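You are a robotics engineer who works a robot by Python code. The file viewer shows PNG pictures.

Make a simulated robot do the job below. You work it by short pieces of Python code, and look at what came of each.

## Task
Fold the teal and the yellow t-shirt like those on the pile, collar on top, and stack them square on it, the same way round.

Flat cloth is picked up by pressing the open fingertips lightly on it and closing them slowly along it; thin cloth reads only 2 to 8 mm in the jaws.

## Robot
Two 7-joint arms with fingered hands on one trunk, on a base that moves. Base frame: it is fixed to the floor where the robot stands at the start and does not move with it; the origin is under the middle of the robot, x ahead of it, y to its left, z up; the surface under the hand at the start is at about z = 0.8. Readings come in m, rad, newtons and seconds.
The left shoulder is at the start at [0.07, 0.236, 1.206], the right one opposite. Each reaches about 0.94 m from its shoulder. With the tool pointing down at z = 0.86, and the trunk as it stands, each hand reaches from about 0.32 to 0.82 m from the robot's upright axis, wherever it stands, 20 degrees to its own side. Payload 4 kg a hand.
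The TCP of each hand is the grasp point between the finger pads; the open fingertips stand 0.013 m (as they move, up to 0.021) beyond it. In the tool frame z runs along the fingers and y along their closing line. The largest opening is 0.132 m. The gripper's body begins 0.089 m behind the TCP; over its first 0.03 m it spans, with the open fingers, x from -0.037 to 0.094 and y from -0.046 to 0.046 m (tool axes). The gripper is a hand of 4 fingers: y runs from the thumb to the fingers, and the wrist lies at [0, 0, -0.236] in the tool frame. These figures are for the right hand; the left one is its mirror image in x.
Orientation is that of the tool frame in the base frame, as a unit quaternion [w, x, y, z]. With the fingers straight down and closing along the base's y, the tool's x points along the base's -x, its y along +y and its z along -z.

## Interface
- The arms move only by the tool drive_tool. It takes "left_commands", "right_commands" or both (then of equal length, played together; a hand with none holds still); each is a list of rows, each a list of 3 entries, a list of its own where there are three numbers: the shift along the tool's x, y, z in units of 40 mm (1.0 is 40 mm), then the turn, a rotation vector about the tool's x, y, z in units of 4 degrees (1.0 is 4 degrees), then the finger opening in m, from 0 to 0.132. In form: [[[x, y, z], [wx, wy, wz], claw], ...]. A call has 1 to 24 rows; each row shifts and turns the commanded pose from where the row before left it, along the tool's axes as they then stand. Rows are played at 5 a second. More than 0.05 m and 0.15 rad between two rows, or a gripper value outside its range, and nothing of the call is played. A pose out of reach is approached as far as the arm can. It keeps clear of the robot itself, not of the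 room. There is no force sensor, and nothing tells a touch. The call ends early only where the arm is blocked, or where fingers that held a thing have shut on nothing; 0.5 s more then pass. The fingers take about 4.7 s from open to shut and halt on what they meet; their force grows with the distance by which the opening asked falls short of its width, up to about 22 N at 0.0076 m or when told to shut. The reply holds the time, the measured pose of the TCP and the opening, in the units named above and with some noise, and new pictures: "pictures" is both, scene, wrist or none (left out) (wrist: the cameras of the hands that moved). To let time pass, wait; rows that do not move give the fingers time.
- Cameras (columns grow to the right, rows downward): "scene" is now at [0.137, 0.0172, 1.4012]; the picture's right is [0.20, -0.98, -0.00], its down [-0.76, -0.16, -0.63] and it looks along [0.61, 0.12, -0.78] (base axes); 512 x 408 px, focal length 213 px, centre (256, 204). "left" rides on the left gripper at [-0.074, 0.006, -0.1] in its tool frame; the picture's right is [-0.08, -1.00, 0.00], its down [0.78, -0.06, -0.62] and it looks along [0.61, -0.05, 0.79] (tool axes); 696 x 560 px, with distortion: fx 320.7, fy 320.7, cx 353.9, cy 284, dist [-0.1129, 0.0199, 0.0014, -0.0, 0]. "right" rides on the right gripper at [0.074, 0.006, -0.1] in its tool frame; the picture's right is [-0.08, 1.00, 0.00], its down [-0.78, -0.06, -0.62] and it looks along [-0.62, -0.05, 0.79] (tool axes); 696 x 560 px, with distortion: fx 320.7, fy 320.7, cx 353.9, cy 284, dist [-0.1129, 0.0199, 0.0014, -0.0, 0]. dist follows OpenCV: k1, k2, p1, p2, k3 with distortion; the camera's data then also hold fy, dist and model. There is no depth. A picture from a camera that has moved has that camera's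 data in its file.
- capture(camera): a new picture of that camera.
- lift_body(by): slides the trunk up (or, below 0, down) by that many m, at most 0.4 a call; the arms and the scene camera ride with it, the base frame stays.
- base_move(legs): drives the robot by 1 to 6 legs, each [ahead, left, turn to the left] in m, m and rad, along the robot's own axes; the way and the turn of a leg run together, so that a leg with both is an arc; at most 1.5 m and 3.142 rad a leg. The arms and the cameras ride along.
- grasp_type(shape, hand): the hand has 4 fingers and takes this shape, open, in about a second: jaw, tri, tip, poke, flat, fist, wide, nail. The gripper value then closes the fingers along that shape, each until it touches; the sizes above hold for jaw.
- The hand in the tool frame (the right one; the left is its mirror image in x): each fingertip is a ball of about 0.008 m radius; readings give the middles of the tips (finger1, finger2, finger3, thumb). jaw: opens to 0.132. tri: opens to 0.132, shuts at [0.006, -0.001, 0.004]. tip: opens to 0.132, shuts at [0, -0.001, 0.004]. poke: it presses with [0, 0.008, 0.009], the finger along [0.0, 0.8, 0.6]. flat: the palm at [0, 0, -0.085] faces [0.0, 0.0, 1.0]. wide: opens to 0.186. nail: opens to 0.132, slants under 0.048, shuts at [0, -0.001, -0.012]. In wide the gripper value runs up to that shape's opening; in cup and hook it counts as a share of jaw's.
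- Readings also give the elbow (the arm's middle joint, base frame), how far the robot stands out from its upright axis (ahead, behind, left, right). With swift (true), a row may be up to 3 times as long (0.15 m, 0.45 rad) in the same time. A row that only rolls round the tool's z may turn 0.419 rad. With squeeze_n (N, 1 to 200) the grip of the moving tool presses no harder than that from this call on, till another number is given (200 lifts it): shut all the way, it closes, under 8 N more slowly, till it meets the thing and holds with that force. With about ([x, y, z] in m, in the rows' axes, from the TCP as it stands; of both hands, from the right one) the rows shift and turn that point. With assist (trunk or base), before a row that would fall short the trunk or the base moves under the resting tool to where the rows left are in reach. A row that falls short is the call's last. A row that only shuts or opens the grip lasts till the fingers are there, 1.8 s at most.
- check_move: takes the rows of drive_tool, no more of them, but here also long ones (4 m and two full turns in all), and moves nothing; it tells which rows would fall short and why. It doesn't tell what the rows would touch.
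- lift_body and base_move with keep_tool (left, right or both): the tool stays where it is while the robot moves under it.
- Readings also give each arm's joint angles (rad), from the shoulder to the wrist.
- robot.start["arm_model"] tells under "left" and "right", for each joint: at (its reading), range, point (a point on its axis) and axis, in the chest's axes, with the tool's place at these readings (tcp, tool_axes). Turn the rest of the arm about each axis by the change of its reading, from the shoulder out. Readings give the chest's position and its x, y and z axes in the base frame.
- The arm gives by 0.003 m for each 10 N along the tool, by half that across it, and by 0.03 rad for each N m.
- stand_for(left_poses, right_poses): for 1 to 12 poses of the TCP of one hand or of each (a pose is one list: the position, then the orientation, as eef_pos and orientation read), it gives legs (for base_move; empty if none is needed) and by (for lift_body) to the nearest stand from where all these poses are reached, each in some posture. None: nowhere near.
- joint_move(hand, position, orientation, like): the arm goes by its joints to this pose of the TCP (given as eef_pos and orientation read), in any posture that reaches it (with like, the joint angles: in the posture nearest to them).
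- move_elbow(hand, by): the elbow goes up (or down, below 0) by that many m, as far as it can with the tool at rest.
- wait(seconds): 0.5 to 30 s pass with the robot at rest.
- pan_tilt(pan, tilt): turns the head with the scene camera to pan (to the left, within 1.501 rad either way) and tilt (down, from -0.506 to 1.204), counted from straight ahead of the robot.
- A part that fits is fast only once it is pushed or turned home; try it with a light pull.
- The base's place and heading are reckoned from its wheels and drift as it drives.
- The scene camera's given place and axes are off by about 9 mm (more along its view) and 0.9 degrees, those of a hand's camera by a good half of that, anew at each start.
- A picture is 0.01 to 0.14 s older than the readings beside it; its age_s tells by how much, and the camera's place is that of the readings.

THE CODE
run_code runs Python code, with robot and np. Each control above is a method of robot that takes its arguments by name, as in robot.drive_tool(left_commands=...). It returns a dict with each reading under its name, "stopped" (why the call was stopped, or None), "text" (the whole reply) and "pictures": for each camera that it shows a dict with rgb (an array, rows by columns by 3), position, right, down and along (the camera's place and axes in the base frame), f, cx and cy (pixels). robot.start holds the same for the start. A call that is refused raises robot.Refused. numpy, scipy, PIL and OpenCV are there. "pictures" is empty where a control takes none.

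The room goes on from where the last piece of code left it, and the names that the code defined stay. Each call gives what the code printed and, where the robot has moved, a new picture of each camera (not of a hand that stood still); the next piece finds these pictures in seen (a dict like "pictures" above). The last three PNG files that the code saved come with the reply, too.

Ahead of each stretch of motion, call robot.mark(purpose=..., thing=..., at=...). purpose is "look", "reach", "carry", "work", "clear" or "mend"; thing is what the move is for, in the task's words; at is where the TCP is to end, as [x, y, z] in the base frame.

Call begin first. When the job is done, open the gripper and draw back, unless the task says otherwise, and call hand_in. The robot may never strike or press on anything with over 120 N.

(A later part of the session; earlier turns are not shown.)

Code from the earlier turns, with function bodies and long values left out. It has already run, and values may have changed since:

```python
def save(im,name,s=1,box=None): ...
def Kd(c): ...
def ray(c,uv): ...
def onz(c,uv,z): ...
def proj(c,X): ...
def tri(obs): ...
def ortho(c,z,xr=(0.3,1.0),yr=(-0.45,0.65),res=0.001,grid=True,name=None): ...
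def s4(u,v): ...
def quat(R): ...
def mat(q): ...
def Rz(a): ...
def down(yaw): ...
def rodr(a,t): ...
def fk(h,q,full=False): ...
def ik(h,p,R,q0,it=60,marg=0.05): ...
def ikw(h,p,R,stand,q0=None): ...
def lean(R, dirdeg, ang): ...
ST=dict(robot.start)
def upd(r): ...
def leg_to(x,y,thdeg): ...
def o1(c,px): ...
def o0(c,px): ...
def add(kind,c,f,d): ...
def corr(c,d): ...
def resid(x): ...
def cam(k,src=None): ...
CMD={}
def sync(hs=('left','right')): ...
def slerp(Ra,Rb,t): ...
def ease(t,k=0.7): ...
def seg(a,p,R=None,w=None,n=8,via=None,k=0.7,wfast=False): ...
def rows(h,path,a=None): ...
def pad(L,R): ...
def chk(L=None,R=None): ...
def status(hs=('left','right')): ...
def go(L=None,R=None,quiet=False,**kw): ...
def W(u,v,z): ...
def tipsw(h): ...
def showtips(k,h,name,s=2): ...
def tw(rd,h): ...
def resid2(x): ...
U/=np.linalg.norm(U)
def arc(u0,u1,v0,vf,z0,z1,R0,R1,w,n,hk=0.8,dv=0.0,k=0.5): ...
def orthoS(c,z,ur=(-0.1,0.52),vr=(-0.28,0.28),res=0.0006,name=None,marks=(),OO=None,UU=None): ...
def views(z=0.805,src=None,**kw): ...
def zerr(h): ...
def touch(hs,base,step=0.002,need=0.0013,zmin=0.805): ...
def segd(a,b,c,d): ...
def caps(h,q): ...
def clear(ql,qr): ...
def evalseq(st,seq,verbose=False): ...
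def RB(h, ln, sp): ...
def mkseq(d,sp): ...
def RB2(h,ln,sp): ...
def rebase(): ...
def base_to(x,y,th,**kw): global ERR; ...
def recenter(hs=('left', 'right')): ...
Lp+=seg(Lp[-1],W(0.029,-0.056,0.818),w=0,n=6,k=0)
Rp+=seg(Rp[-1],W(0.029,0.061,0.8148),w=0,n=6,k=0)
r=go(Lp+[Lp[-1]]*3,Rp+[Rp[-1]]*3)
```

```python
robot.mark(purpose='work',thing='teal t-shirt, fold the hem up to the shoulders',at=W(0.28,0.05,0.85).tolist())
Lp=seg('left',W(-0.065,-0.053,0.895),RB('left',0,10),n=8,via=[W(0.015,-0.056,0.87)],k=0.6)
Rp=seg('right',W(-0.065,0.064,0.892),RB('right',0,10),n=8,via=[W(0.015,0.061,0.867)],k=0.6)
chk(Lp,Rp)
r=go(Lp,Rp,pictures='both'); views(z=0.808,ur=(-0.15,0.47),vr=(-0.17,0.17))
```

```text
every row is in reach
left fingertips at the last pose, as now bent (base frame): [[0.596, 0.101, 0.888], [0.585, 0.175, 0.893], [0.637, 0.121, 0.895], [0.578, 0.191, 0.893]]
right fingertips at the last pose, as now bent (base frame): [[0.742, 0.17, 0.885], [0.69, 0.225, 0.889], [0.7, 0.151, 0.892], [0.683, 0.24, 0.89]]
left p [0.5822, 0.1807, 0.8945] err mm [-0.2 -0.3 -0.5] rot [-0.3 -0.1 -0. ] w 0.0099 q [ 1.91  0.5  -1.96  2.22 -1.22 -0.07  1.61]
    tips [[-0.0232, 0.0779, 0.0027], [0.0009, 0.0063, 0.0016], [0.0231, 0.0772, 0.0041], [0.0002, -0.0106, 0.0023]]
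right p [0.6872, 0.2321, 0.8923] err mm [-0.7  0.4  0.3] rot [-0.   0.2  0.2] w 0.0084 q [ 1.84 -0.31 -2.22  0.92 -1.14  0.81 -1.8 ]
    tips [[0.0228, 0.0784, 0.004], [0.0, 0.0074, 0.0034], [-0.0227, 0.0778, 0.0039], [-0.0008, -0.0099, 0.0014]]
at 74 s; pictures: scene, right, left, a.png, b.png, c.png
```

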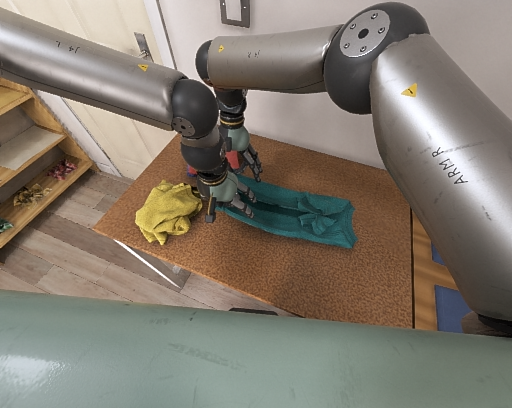

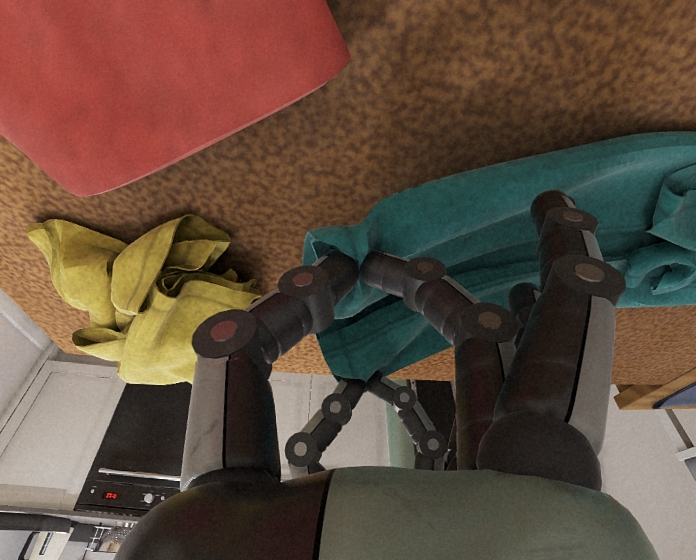

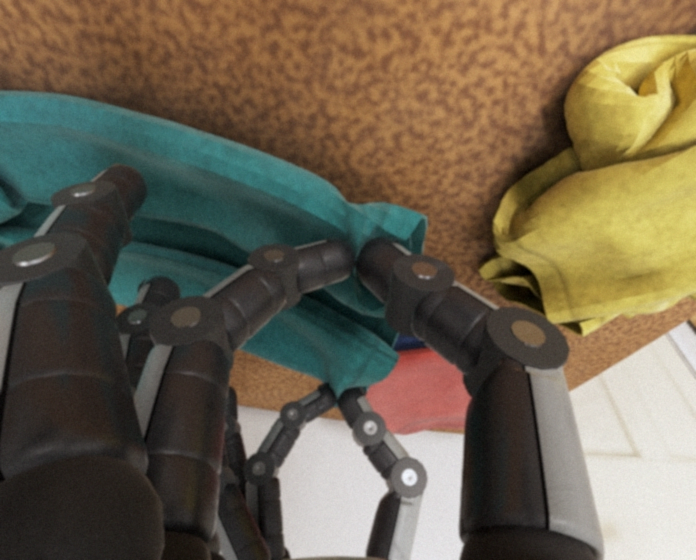

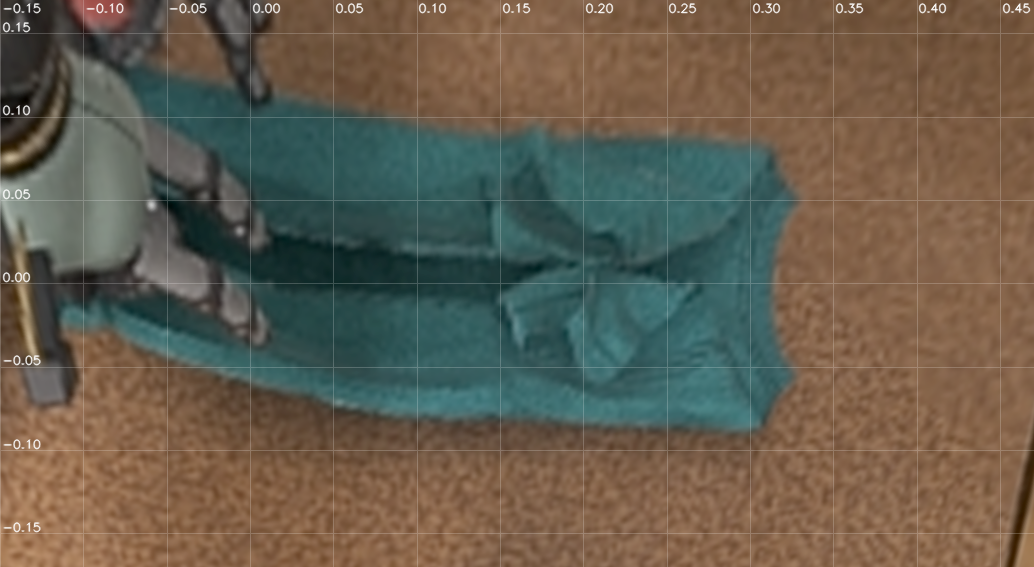

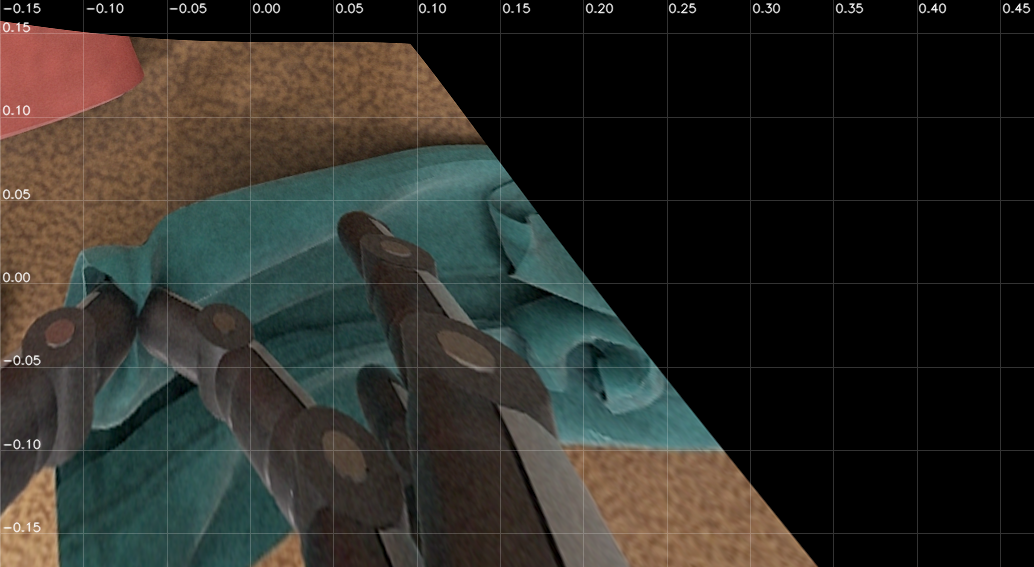

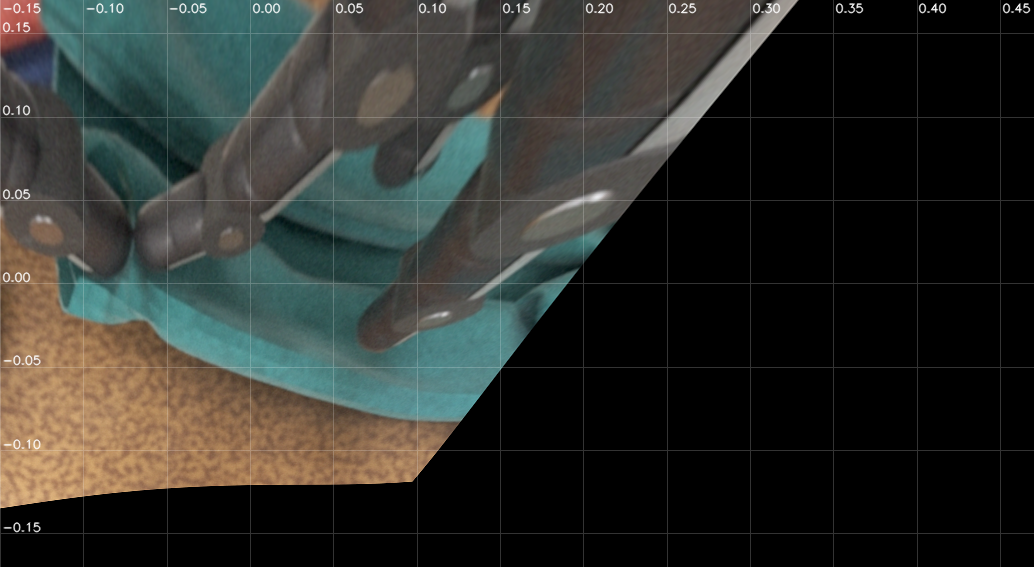

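```python
Lp=seg('left',W(0.208,-0.060,0.862),RB('left',0,8),n=14,via=[W(0.05,-0.056,0.955),W(0.185,-0.06,0.955)],k=0.6)
Rp=seg('right',W(0.208,0.057,0.859),RB('right',-10,10),n=14,via=[W(0.05,0.061,0.952),W(0.185,0.057,0.952)],k=0.6)
chk(Lp,Rp)
for uu,ln in((0.235,0),(0.235,10),(0.30,22)):
    chk(Lp+seg(Lp[-1],W(uu,-0.06,0.855),RB('left',ln,8),n=4),Rp+seg(Rp[-1],W(uu,0.057,0.855),RB('right',ln-10,10),n=4))
```

```text
every row is in reach
left fingertips at the last pose, as now bent (base frame): [[0.708, -0.149, 0.856], [0.698, -0.074, 0.86], [0.749, -0.128, 0.862], [0.69, -0.058, 0.86]]
right fingertips at the last pose, as now bent (base frame): [[0.852, -0.076, 0.838], [0.802, -0.024, 0.855], [0.812, -0.097, 0.846], [0.795, -0.009, 0.859]]
every row is in reach
left fingertips at the last pose, as now bent (base frame): [[0.72, -0.173, 0.849], [0.709, -0.098, 0.853], [0.761, -0.152, 0.855], [0.702, -0.083, 0.853]]
right fingertips at the last pose, as now bent (base frame): [[0.864, -0.1, 0.834], [0.814, -0.048, 0.851], [0.824, -0.121, 0.842], [0.807, -0.033, 0.855]]
every row is in reach
left fingertips at the last pose, as now bent (base frame): [[0.72, -0.173, 0.863], [0.709, -0.098, 0.855], [0.76, -0.151, 0.868], [0.702, -0.083, 0.852]]
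right fingertips at the last pose, as now bent (base frame): [[0.865, -0.103, 0.847], [0.814, -0.048, 0.852], [0.824, -0.122, 0.855], [0.807, -0.033, 0.853]]
every row is in reach
left fingertips at the last pose, as now bent (base frame): [[0.747, -0.228, 0.879], [0.738, -0.157, 0.856], [0.787, -0.206, 0.884], [0.731, -0.143, 0.85]]
right fingertips at the last pose, as now bent (base frame): [[0.893, -0.161, 0.864], [0.843, -0.107, 0.854], [0.852, -0.179, 0.872], [0.836, -0.092, 0.851]]
at 74 s; pictures: scene
```

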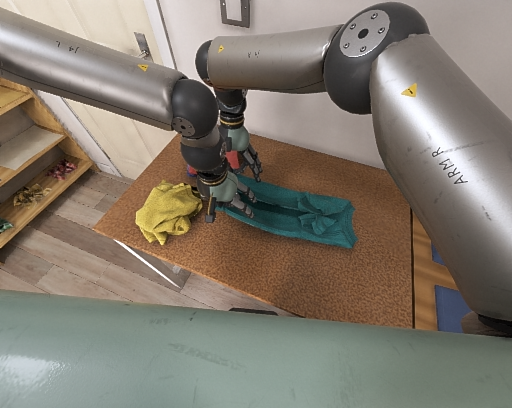

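```python
r=go(Lp,Rp,pictures='both'); views(z=0.812,ur=(-0.05,0.42),vr=(-0.15,0.15),res=0.0005)
```

```text
left p [0.6947, -0.0682, 0.8625] err mm [ 0.3 -0.1  0.5] rot [-0.1  0.1  0.1] w 0.0099 q [ 1.84 -0.31 -1.92  1.58 -1.17  0.11  1.82]
    tips [[-0.0232, 0.0779, 0.0027], [0.0009, 0.0063, 0.0016], [0.0231, 0.0772, 0.0041], [0.0002, -0.0106, 0.0023]]
right p [0.8002, -0.0171, 0.859] err mm [0.4 0.3 0. ] rot [0.1 0.2 0.1] w 0.0084 q [ 1.89  0.56 -2.21  1.64 -1.    0.47 -2.01]
    tips [[0.0228, 0.0784, 0.004], [0.0, 0.0074, 0.0034], [-0.0227, 0.0778, 0.0039], [-0.0008, -0.0099, 0.0014]]
at 78 s; pictures: scene, right, left, a.png, b.png, c.png
```

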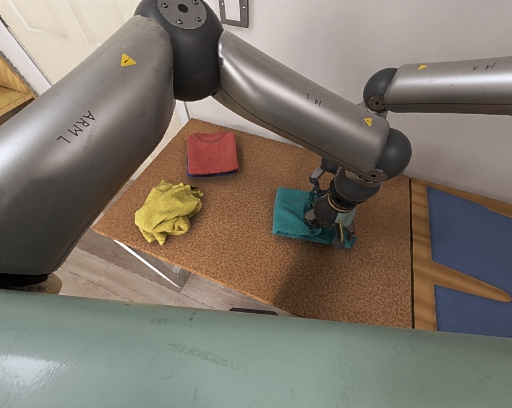

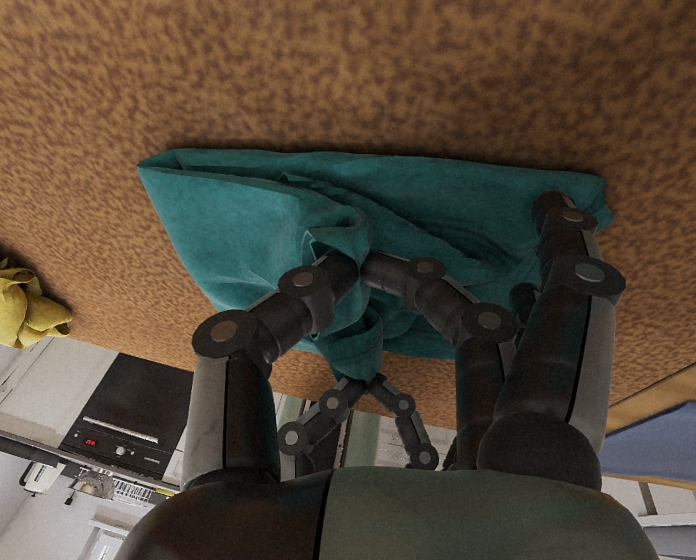

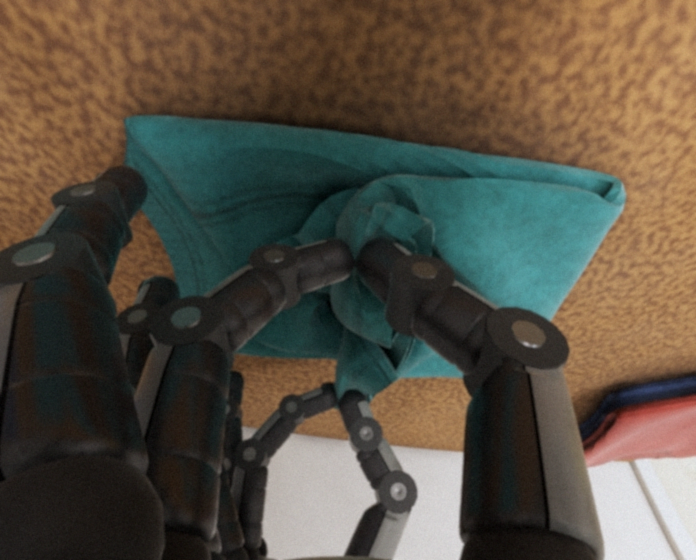

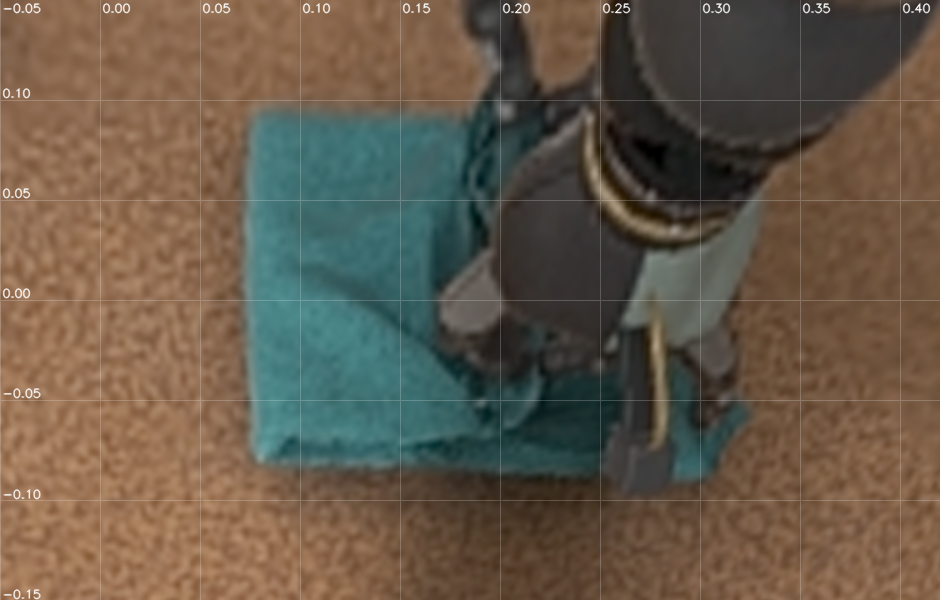

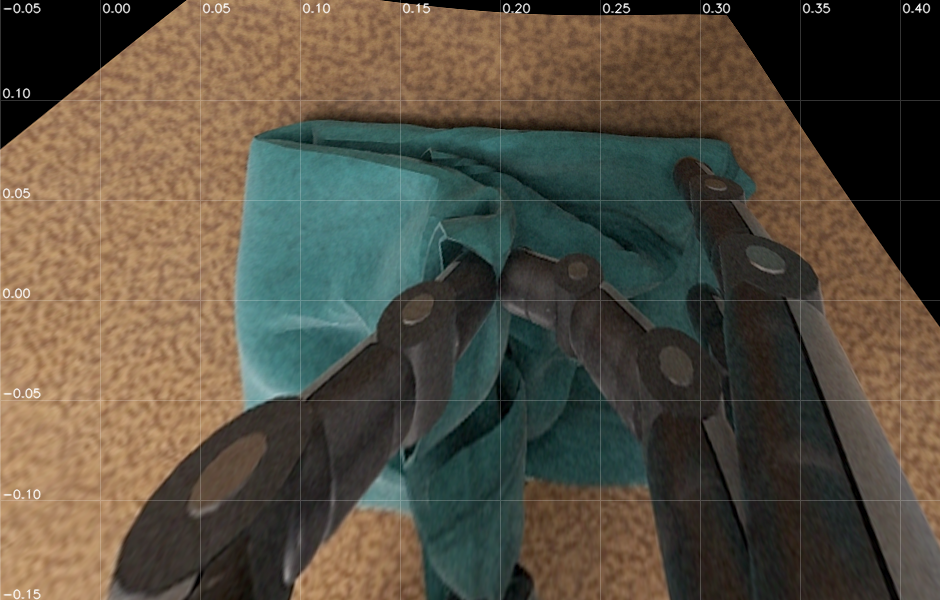

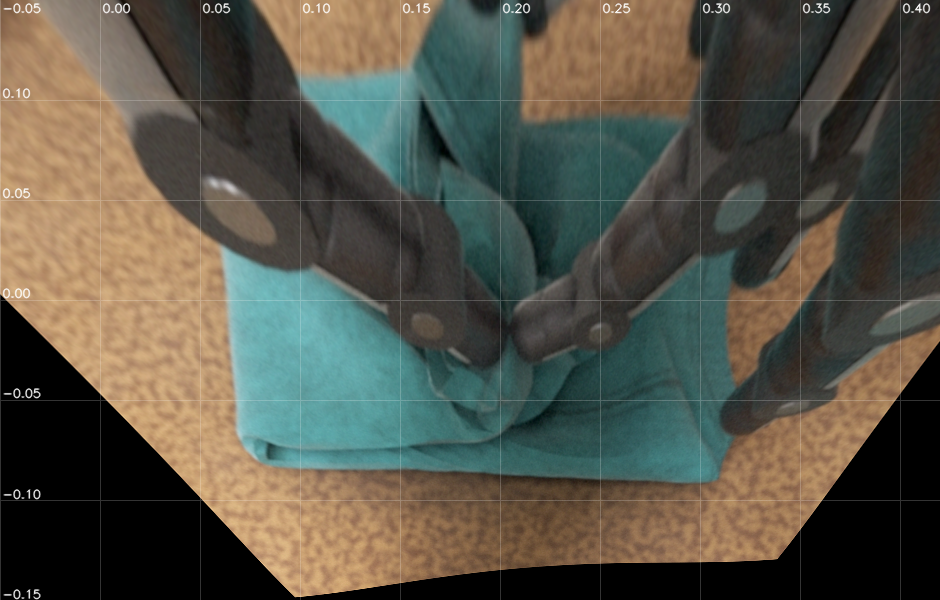

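```python
Lp=seg('left',W(0.261,-0.062,0.848),RB('left',8,8),n=5,via=[W(0.24,-0.061,0.861)],k=0.5)
Rp=seg('right',W(0.261,0.055,0.845),RB('right',-12,10),n=5,via=[W(0.24,0.056,0.858)],k=0.5)
chk(Lp,Rp)
r=go(Lp,Rp,pictures='both'); views(z=0.812,ur=(-0.05,0.42),vr=(-0.15,0.15),res=0.0005,src={k:v for k,v in r['pictures'].items() if k!='left'})
```

```text
every row is in reach
left fingertips at the last pose, as now bent (base frame): [[0.729, -0.197, 0.853], [0.719, -0.123, 0.847], [0.77, -0.176, 0.859], [0.712, -0.108, 0.845]]
right fingertips at the last pose, as now bent (base frame): [[0.873, -0.124, 0.821], [0.823, -0.072, 0.841], [0.833, -0.145, 0.829], [0.816, -0.057, 0.845]]
left p [0.7161, -0.117, 0.849] err mm [ 0.6 -0.3  1. ] rot [-0.2 -0.   0.1] w 0.0099 q [ 1.77 -0.33 -1.91  1.52 -1.07  0.03  1.81]
    tips [[-0.0232, 0.0779, 0.0027], [0.0009, 0.0063, 0.0016], [0.0231, 0.0772, 0.0041], [0.0002, -0.0106, 0.0023]]
right p [0.8208, -0.0656, 0.8448] err mm [-0.2  0.4 -0.2] rot [-0.1  0.1  0.2] w 0.0084 q [ 1.86  0.69 -2.2   1.64 -1.03  0.45 -2.15]
    tips [[0.0228, 0.0784, 0.004], [0.0, 0.0074, 0.0034], [-0.0227, 0.0778, 0.0039], [-0.0008, -0.0099, 0.0014]]
at 81 s; pictures: scene, right, left, a.png, b.png
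```

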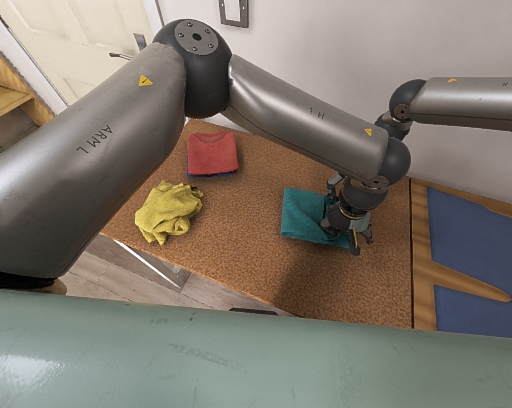

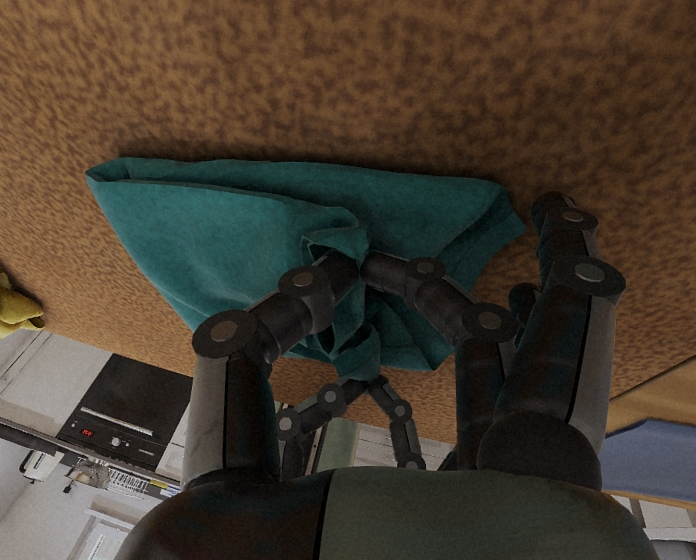

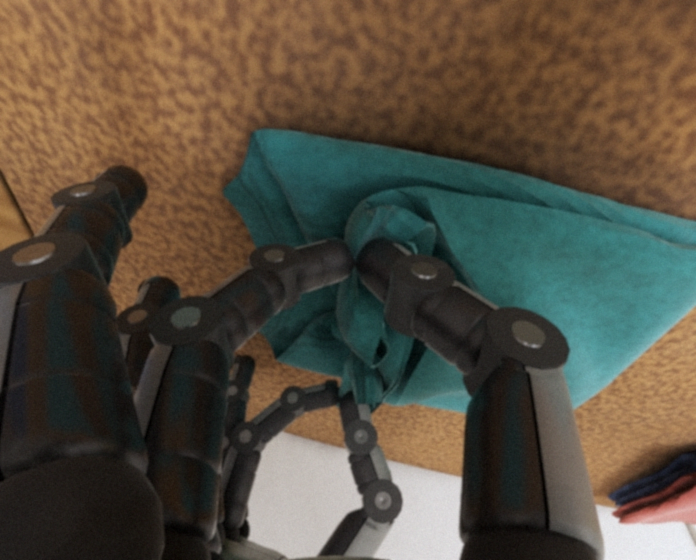

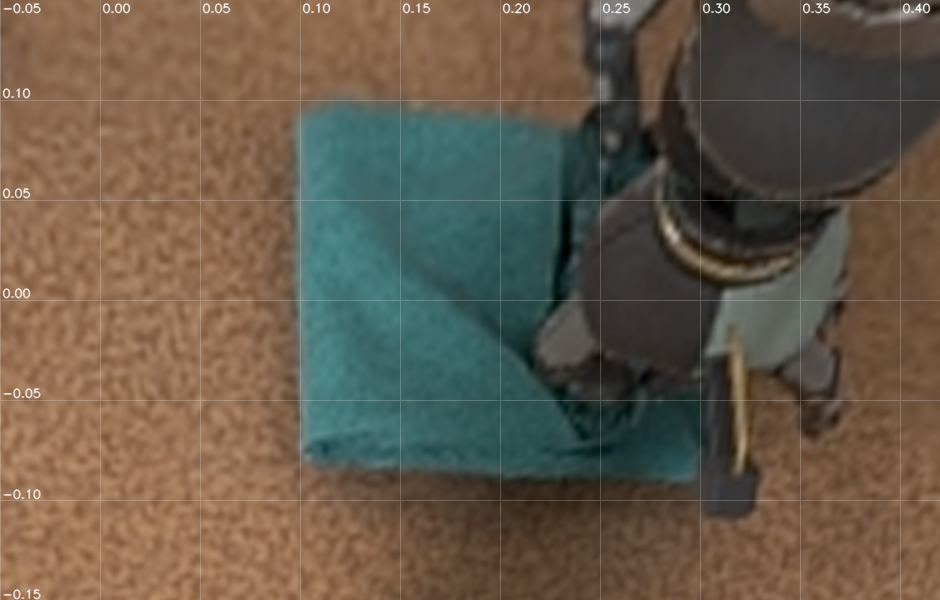

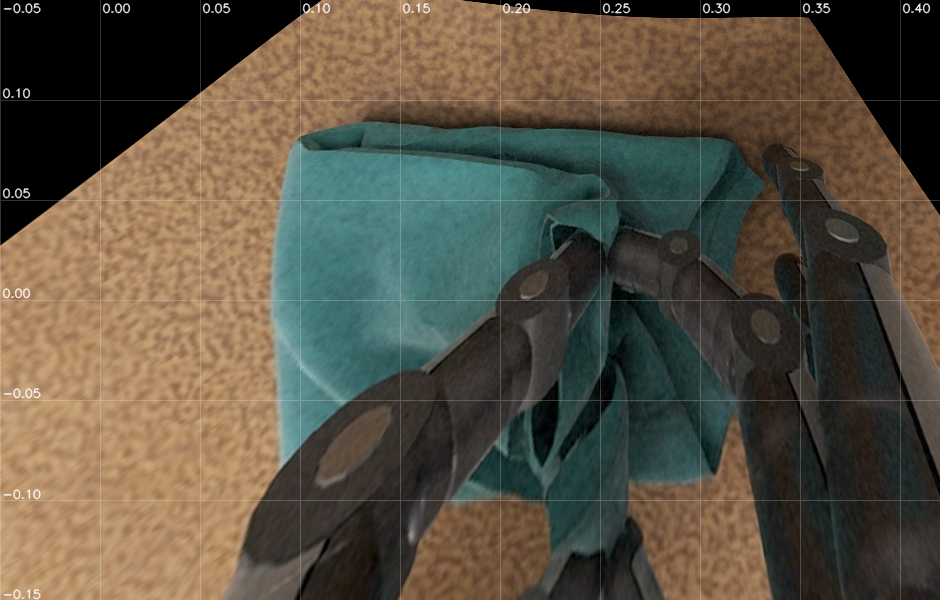

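```python
robot.mark(purpose='clear',thing='teal t-shirt',at=W(0.17,0.06,0.93).tolist())
Lp=seg('left',W(0.275,-0.062,0.846),RB('left',12,8),w=0.024,n=5,k=0); Rp=seg('right',W(0.275,0.055,0.843),RB('right',-8,10),w=0.024,n=5,k=0)
Lp+=seg(Lp[-1],W(0.325,-0.063,0.843),RB('left',27,8),w=0.036,n=4,k=0.2); Rp+=seg(Rp[-1],W(0.325,0.054,0.838),RB('right',0,10),w=0.036,n=4,k=0.2)
Lp+=seg(Lp[-1],W(0.16,-0.06,0.93),RB('left',14,10),w=0.046,n=10,via=[W(0.335,-0.063,0.92)],k=0.5); Rp+=seg(Rp[-1],W(0.16,0.062,0.93),RB('right',14,10),w=0.046,n=10,via=[W(0.335,0.055,0.92)],k=0.5)
chk(Lp,Rp)
r=go(Lp,Rp,pictures='both'); views(z=0.815,ur=(-0.05,0.42),vr=(-0.15,0.15),res=0.0005)
```

```text
every row is in reach
left fingertips at the last pose, as now bent (base frame): [[0.687, -0.105, 0.942], [0.677, -0.031, 0.93], [0.727, -0.083, 0.949], [0.67, -0.016, 0.926]]
right fingertips at the last pose, as now bent (base frame): [[0.836, -0.032, 0.941], [0.786, 0.021, 0.929], [0.795, -0.05, 0.949], [0.779, 0.036, 0.926]]
left p [0.6731, -0.025, 0.9306] err mm [-0.5 -0.2  0.6] rot [-0.2  0.2 -0.1] w 0.0448 q [ 1.89  0.08 -1.79  1.97 -1.08 -0.02  1.86]
    tips [[-0.0229, 0.1028, -0.0118], [-0.0004, 0.0315, 0.0064], [0.0227, 0.1018, -0.0127], [0.0003, -0.033, 0.0038]]
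right p [0.7833, 0.0277, 0.9304] err mm [-0.2 -0.3  0.4] rot [ 0.1 -0.2  0. ] w 0.0448 q [ 2.04  0.08 -2.28  1.44 -1.3   0.65 -1.88]
    tips [[0.0233, 0.1017, -0.0122], [0.0005, 0.0308, 0.0065], [-0.0235, 0.1039, -0.0122], [0.0004, -0.0322, 0.0046]]
at 85 s; pictures: scene, right, left, a.png, b.png, c.png
```

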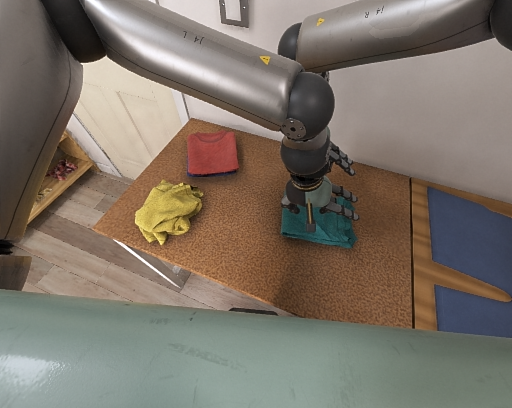

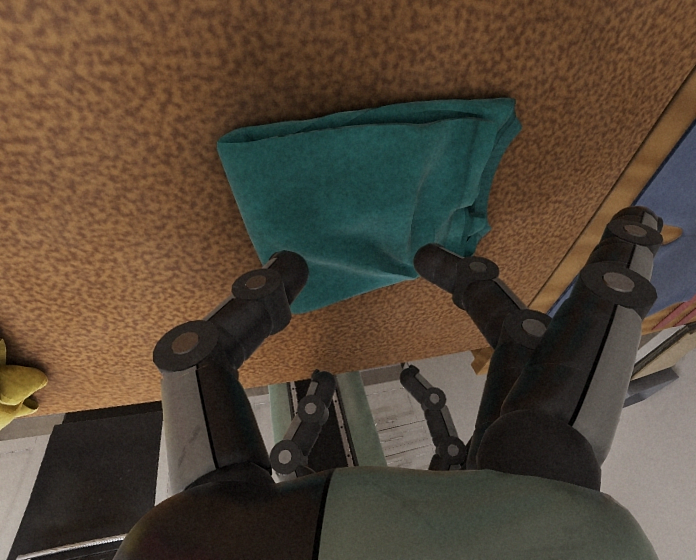

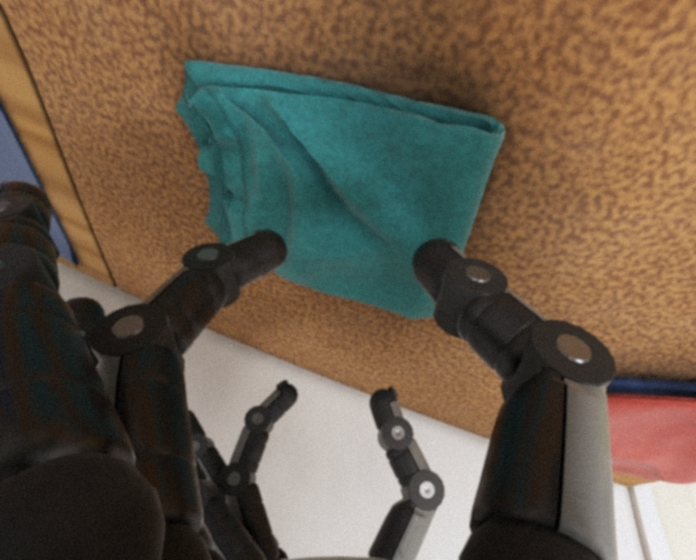

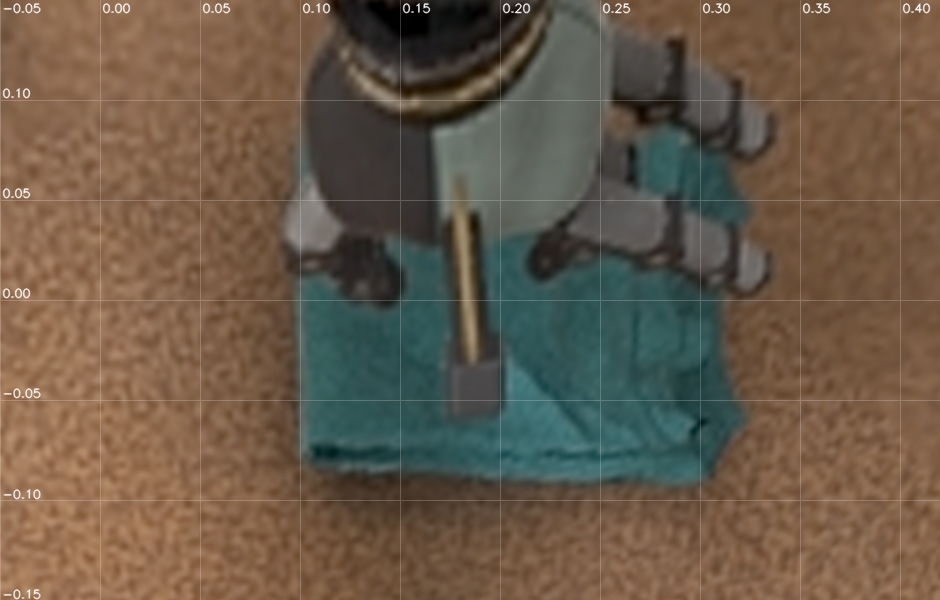

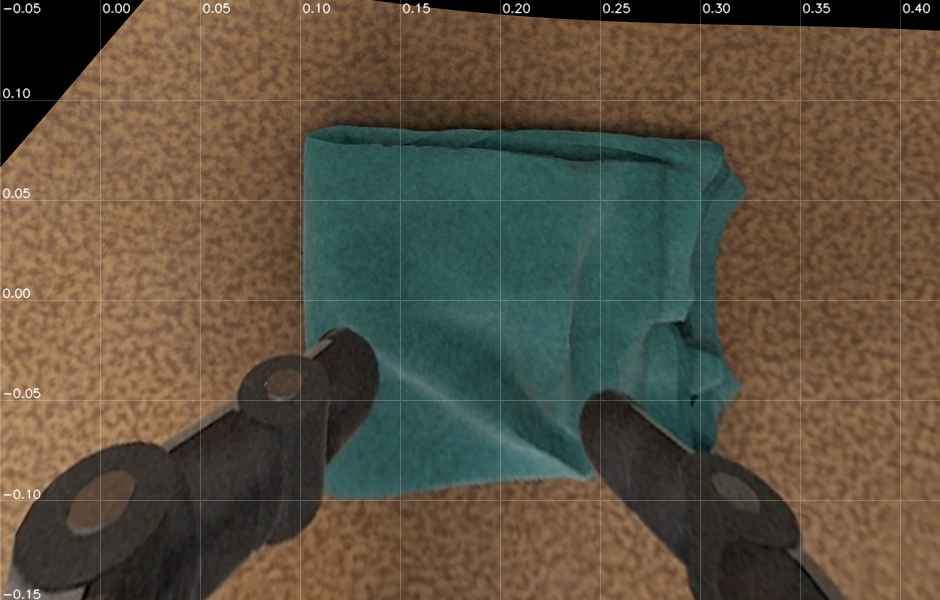

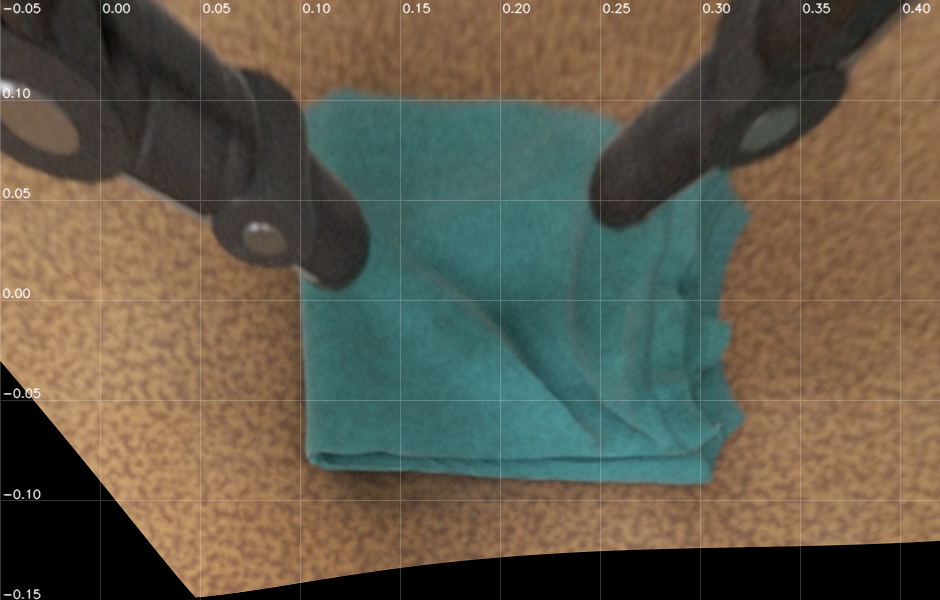

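```python
recenter()
robot.mark(purpose='reach',thing='folded teal t-shirt, at its folded end',at=W(0.116,0.063,0.818).tolist())
Lp=seg('left',W(0.116,-0.060,0.8205),RB('left',8,10),w=0.034,n=7,via=[W(0.116,-0.06,0.88)],wfast=True)
Rp=seg('right',W(0.116,0.063,0.8175),RB('right',8,10),w=0.034,n=7,via=[W(0.116,0.063,0.88)],wfast=True)
r=go(Lp,Rp)
touch(['left','right'],{'left':0,'right':0},step=0.0015,need=0.0016); status()
```

```text
left p [0.6555, 0.015, 0.8213] err mm [1.  0.2 0.8] rot [-0.1 -0.4  0.1] w 0.0346 q [ 1.74  0.04 -1.99  1.92 -1.02 -0.19  1.78]
    tips [[-0.0227, 0.1008, -0.0099], [0.0, 0.0254, 0.0047], [0.0228, 0.1008, -0.0115], [-0.0005, -0.0258, 0.0033]]
right p [0.7652, 0.0693, 0.8174] err mm [-0.2  1.2 -0.1] rot [-0.1  0.   0.1] w 0.0334 q [ 1.78  0.05 -2.26  1.31 -1.15  0.51 -1.84]
    tips [[0.0233, 0.1017, -0.0122], [0.0, 0.0253, 0.0053], [-0.024, 0.1018, -0.0125], [-0.0005, -0.0255, 0.0034]]
{'left': (np.float64(0.819), np.float64(2.0)), 'right': (np.float64(0.816), np.float64(1.1))}
{'right': (np.float64(0.8145), np.float64(2.1))}
left p [0.6555, 0.0149, 0.8214] err mm [1.  0.1 2.4] rot [ 0.  -0.3  0.1] w 0.0327 q [ 1.74  0.04 -1.99  1.92 -1.03 -0.19  1.78]
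    tips [[-0.0227, 0.1008, -0.0099], [-0.0001, 0.0249, 0.0064], [0.0228, 0.1008, -0.0115], [-0.0002, -0.026, 0.0036]]
right p [0.7649, 0.0696, 0.8166] err mm [-0.5  1.5  2.1] rot [ 0.1 -0.   0.1] w 0.035 q [ 1.78  0.05 -2.26  1.31 -1.15  0.5  -1.84]
    tips [[0.0233, 0.1017, -0.0122], [0.0, 0.0253, 0.0053], [-0.024, 0.1018, -0.0125], [0.0001, -0.0267, 0.0021]]
at 88 s; pictures: scene, right, left
```

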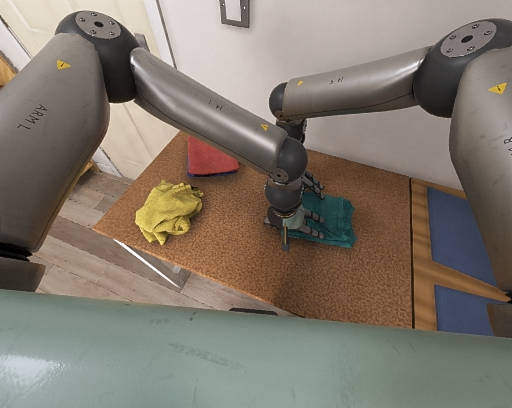

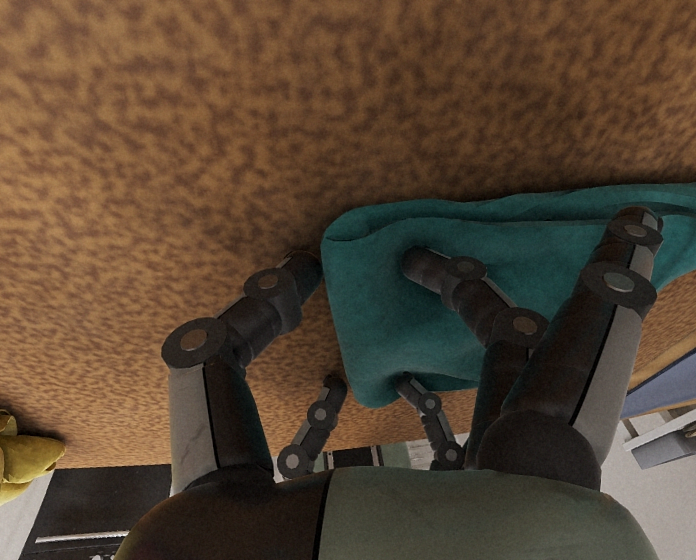

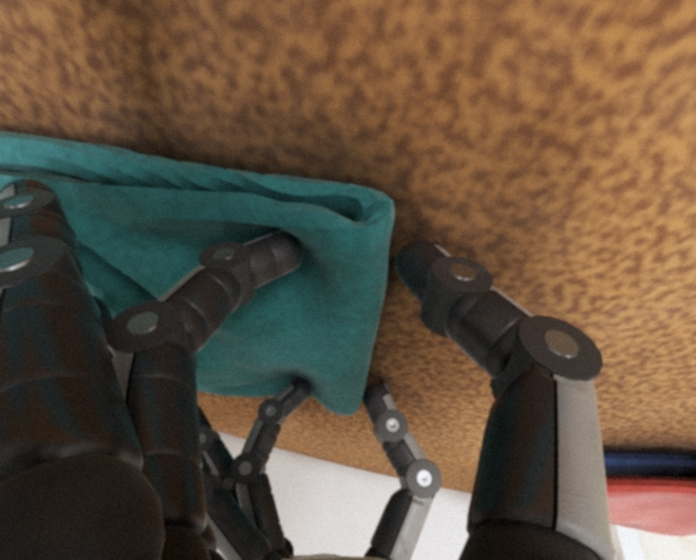

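```python
def scoop(h,Rfun,ln0,ln1,w0,n=8,relief=0.0012,keep='finger',Uv=None):
    Uv=np.r_[U,0] if Uv is None else Uv
    p0,R0_,_=CMD[h]
    def offs(Rm,w): D=w+0.0175; return Rm@np.array([0,-D/2,0.0035]),Rm@np.array([0,D/2,0.005])
    t0,f0=offs(R0_,w0); out=[]
    for i in range(1,n+1):
        t=i/n; w=w0*(1-t); D0_=w0+0.0175; D=w+0.0175
        dz=(1-t)*D0_*np.sin(np.radians(ln0))+t*0.0175*np.sin(np.radians(ln1))
        Rm=Rfun(np.degrees(np.arcsin(dz/D))); tt,ff=offs(Rm,w)
        p=p0+Uv*((f0-ff)@Uv)*(0.8); p[2]=p0[2]+t0[2]-tt[2]+relief*min(1,2*t)
        out.append((p,Rm,w))
    return out
robot.mark(purpose='work',thing='folded teal t-shirt, pinch the folded end',at=W(0.128,0.063,0.818).tolist())
Lp=scoop('left',lambda a:RB('left',a,10),8,26,0.034); Rp=scoop('right',lambda a:RB('right',a,10),8,26,0.034)
chk(Lp,Rp)
r=go(Lp+[Lp[-1]]*3,Rp+[Rp[-1]]*3)
```

```text
every row is in reach
left fingertips at the last pose, as now bent (base frame): [[0.677, -0.088, 0.869], [0.673, -0.02, 0.825], [0.716, -0.064, 0.878], [0.652, 0.022, 0.805]]
right fingertips at the last pose, as now bent (base frame): [[0.832, -0.012, 0.867], [0.781, 0.034, 0.822], [0.789, -0.029, 0.874], [0.761, 0.076, 0.801]]
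left p [0.6601, 0.0041, 0.8205] err mm [-0.   0.9  0.4] rot [ 0.2 -0.  -0. ] w 0.0141 q [ 1.63  0.29 -2.    2.03 -0.72 -0.32  1.57]
    tips [[-0.0235, 0.0842, 0.0022], [-0.0003, 0.008, 0.0023], [0.0227, 0.0783, 0.0029], [0.0004, -0.012, 0.0013]]
right p [0.771, 0.0586, 0.8159] err mm [0.  2.1 0.3] rot [-0.2 -0.2  0.1] w 0.0122 q [ 1.73 -0.26 -2.46  1.03 -1.36  0.65 -1.92]
    tips [[0.023, 0.077, 0.0045], [-0.0001, 0.0093, 0.0023], [-0.0229, 0.0783, 0.0042], [0.0003, -0.0131, 0.0016]]
at 91 s; pictures: scene, right, left
```

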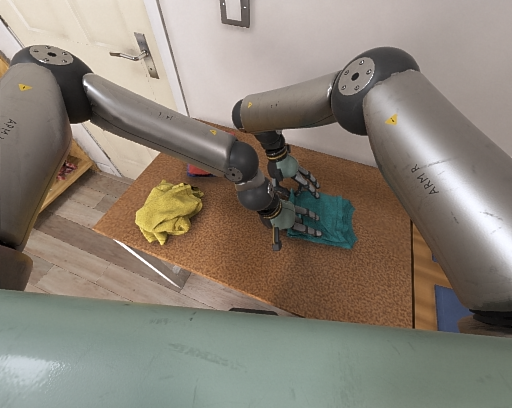

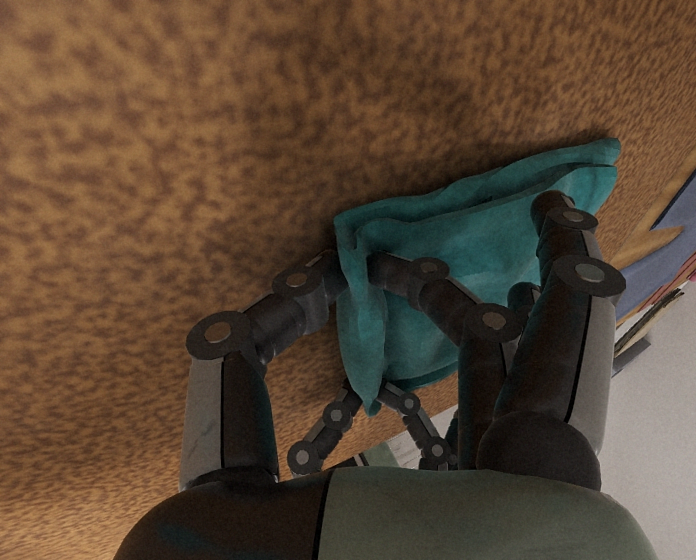

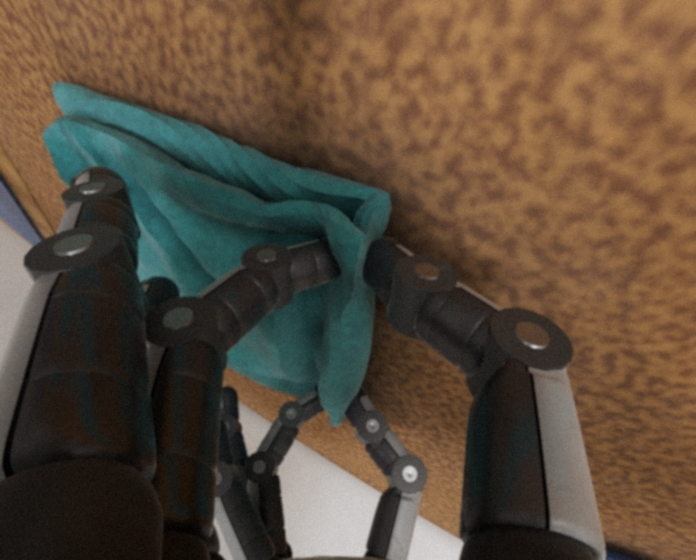

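```python
def dirv(a): return np.array([np.cos(np.radians(a)),np.sin(np.radians(a)),0.])
def pairpose(c,a,ln,sep,sp=10):
    out={}
    for h,s_ in(('left',1),('right',-1)):
        Rm=lean(lean(down(a+90),a-90*s_,sp),a+180,ln)
        out[h]=(np.array(c,float)+s_*sep/2*dirv(a+90)+[0,0,ZO[h]],Rm,0.0)
    return out
ZO={'left':0.002,'right':-0.002}
def pairpath(keys,n,sep,k=0.6,sp=10,w=0.0):
    # keys: Bezier control rows [x,y,z,a,ln]
    Lp,Rp=[],[]
    for i in range(1,n+1):
        t=ease(i/n,k); pts=[np.array(q,float) for q in keys]
        while len(pts)>1: pts=[(1-t)*x+t*y for x,y in zip(pts[:-1],pts[1:])]
        q=pts[0]; pp=pairpose(q[:3],q[3],q[4],sep,sp); Lp.append(pp['left'][:2]+(w,)); Rp.append(pp['right'][:2]+(w,))
    return Lp,Rp
c0=(CMD['left'][0]+CMD['right'][0])/2; SEP=np.linalg.norm((CMD['left'][0]-CMD['right'][0])[:2]); print(c0,SEP)
K1=[[*c0,115.5,26],[*W(0.14,0,0.92),115.5,20],[*W(0.21,0,1.04),115.5,8],[*W(0.17,0,1.085),100,0],[*W(0.12,0,1.095),78,-5]]
Lp,Rp=pairpath(K1,18,SEP+0.002)
chk(Lp,Rp)
```

```text
[0.716 0.03  0.818] 0.12300000000000003
every row is in reach
left fingertips at the last pose, as now bent (base frame): [[0.61, -0.027, 1.083], [0.648, 0.042, 1.094], [0.656, -0.031, 1.091], [0.652, 0.062, 1.096]]
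right fingertips at the last pose, as now bent (base frame): [[0.777, -0.055, 1.078], [0.769, 0.016, 1.089], [0.732, -0.047, 1.086], [0.774, 0.037, 1.092]]
at 91 s; pictures: scene
```

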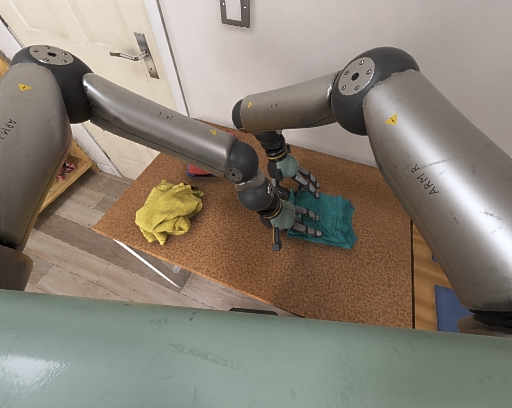

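```python
robot.mark(purpose='carry',thing='folded teal t-shirt, to the pile',at=[0.75,0.28,0.86])
r=go(Lp,Rp,pictures='both')
save(r['pictures']['scene']['rgb'],'a.png',4,(150,60,420,260))
```

```text
left p [0.6501, 0.0504, 1.0961] err mm [ 0.9  0.2 -0.9] rot [-0.4  0.2  0.2] w 0.0133 q [ 2.37  0.16 -1.78  1.95 -1.17  0.51  1.12]
    tips [[-0.0235, 0.0842, 0.0022], [-0.0003, 0.008, 0.0023], [0.0227, 0.0783, 0.0029], [0.0, -0.0122, 0.002]]
right p [0.7716, 0.0251, 1.0929] err mm [ 0.1  0.9 -0.1] rot [0.1 0.2 0.1] w 0.0095 q [ 2.28  0.5  -2.02  1.67 -1.27  0.74 -1.25]
    tips [[0.0225, 0.0766, 0.0031], [0.0, 0.0084, 0.0031], [-0.0232, 0.0772, 0.0032], [-0.0003, -0.013, 0.0027]]
at 95 s; pictures: scene, right, left, a.png
```

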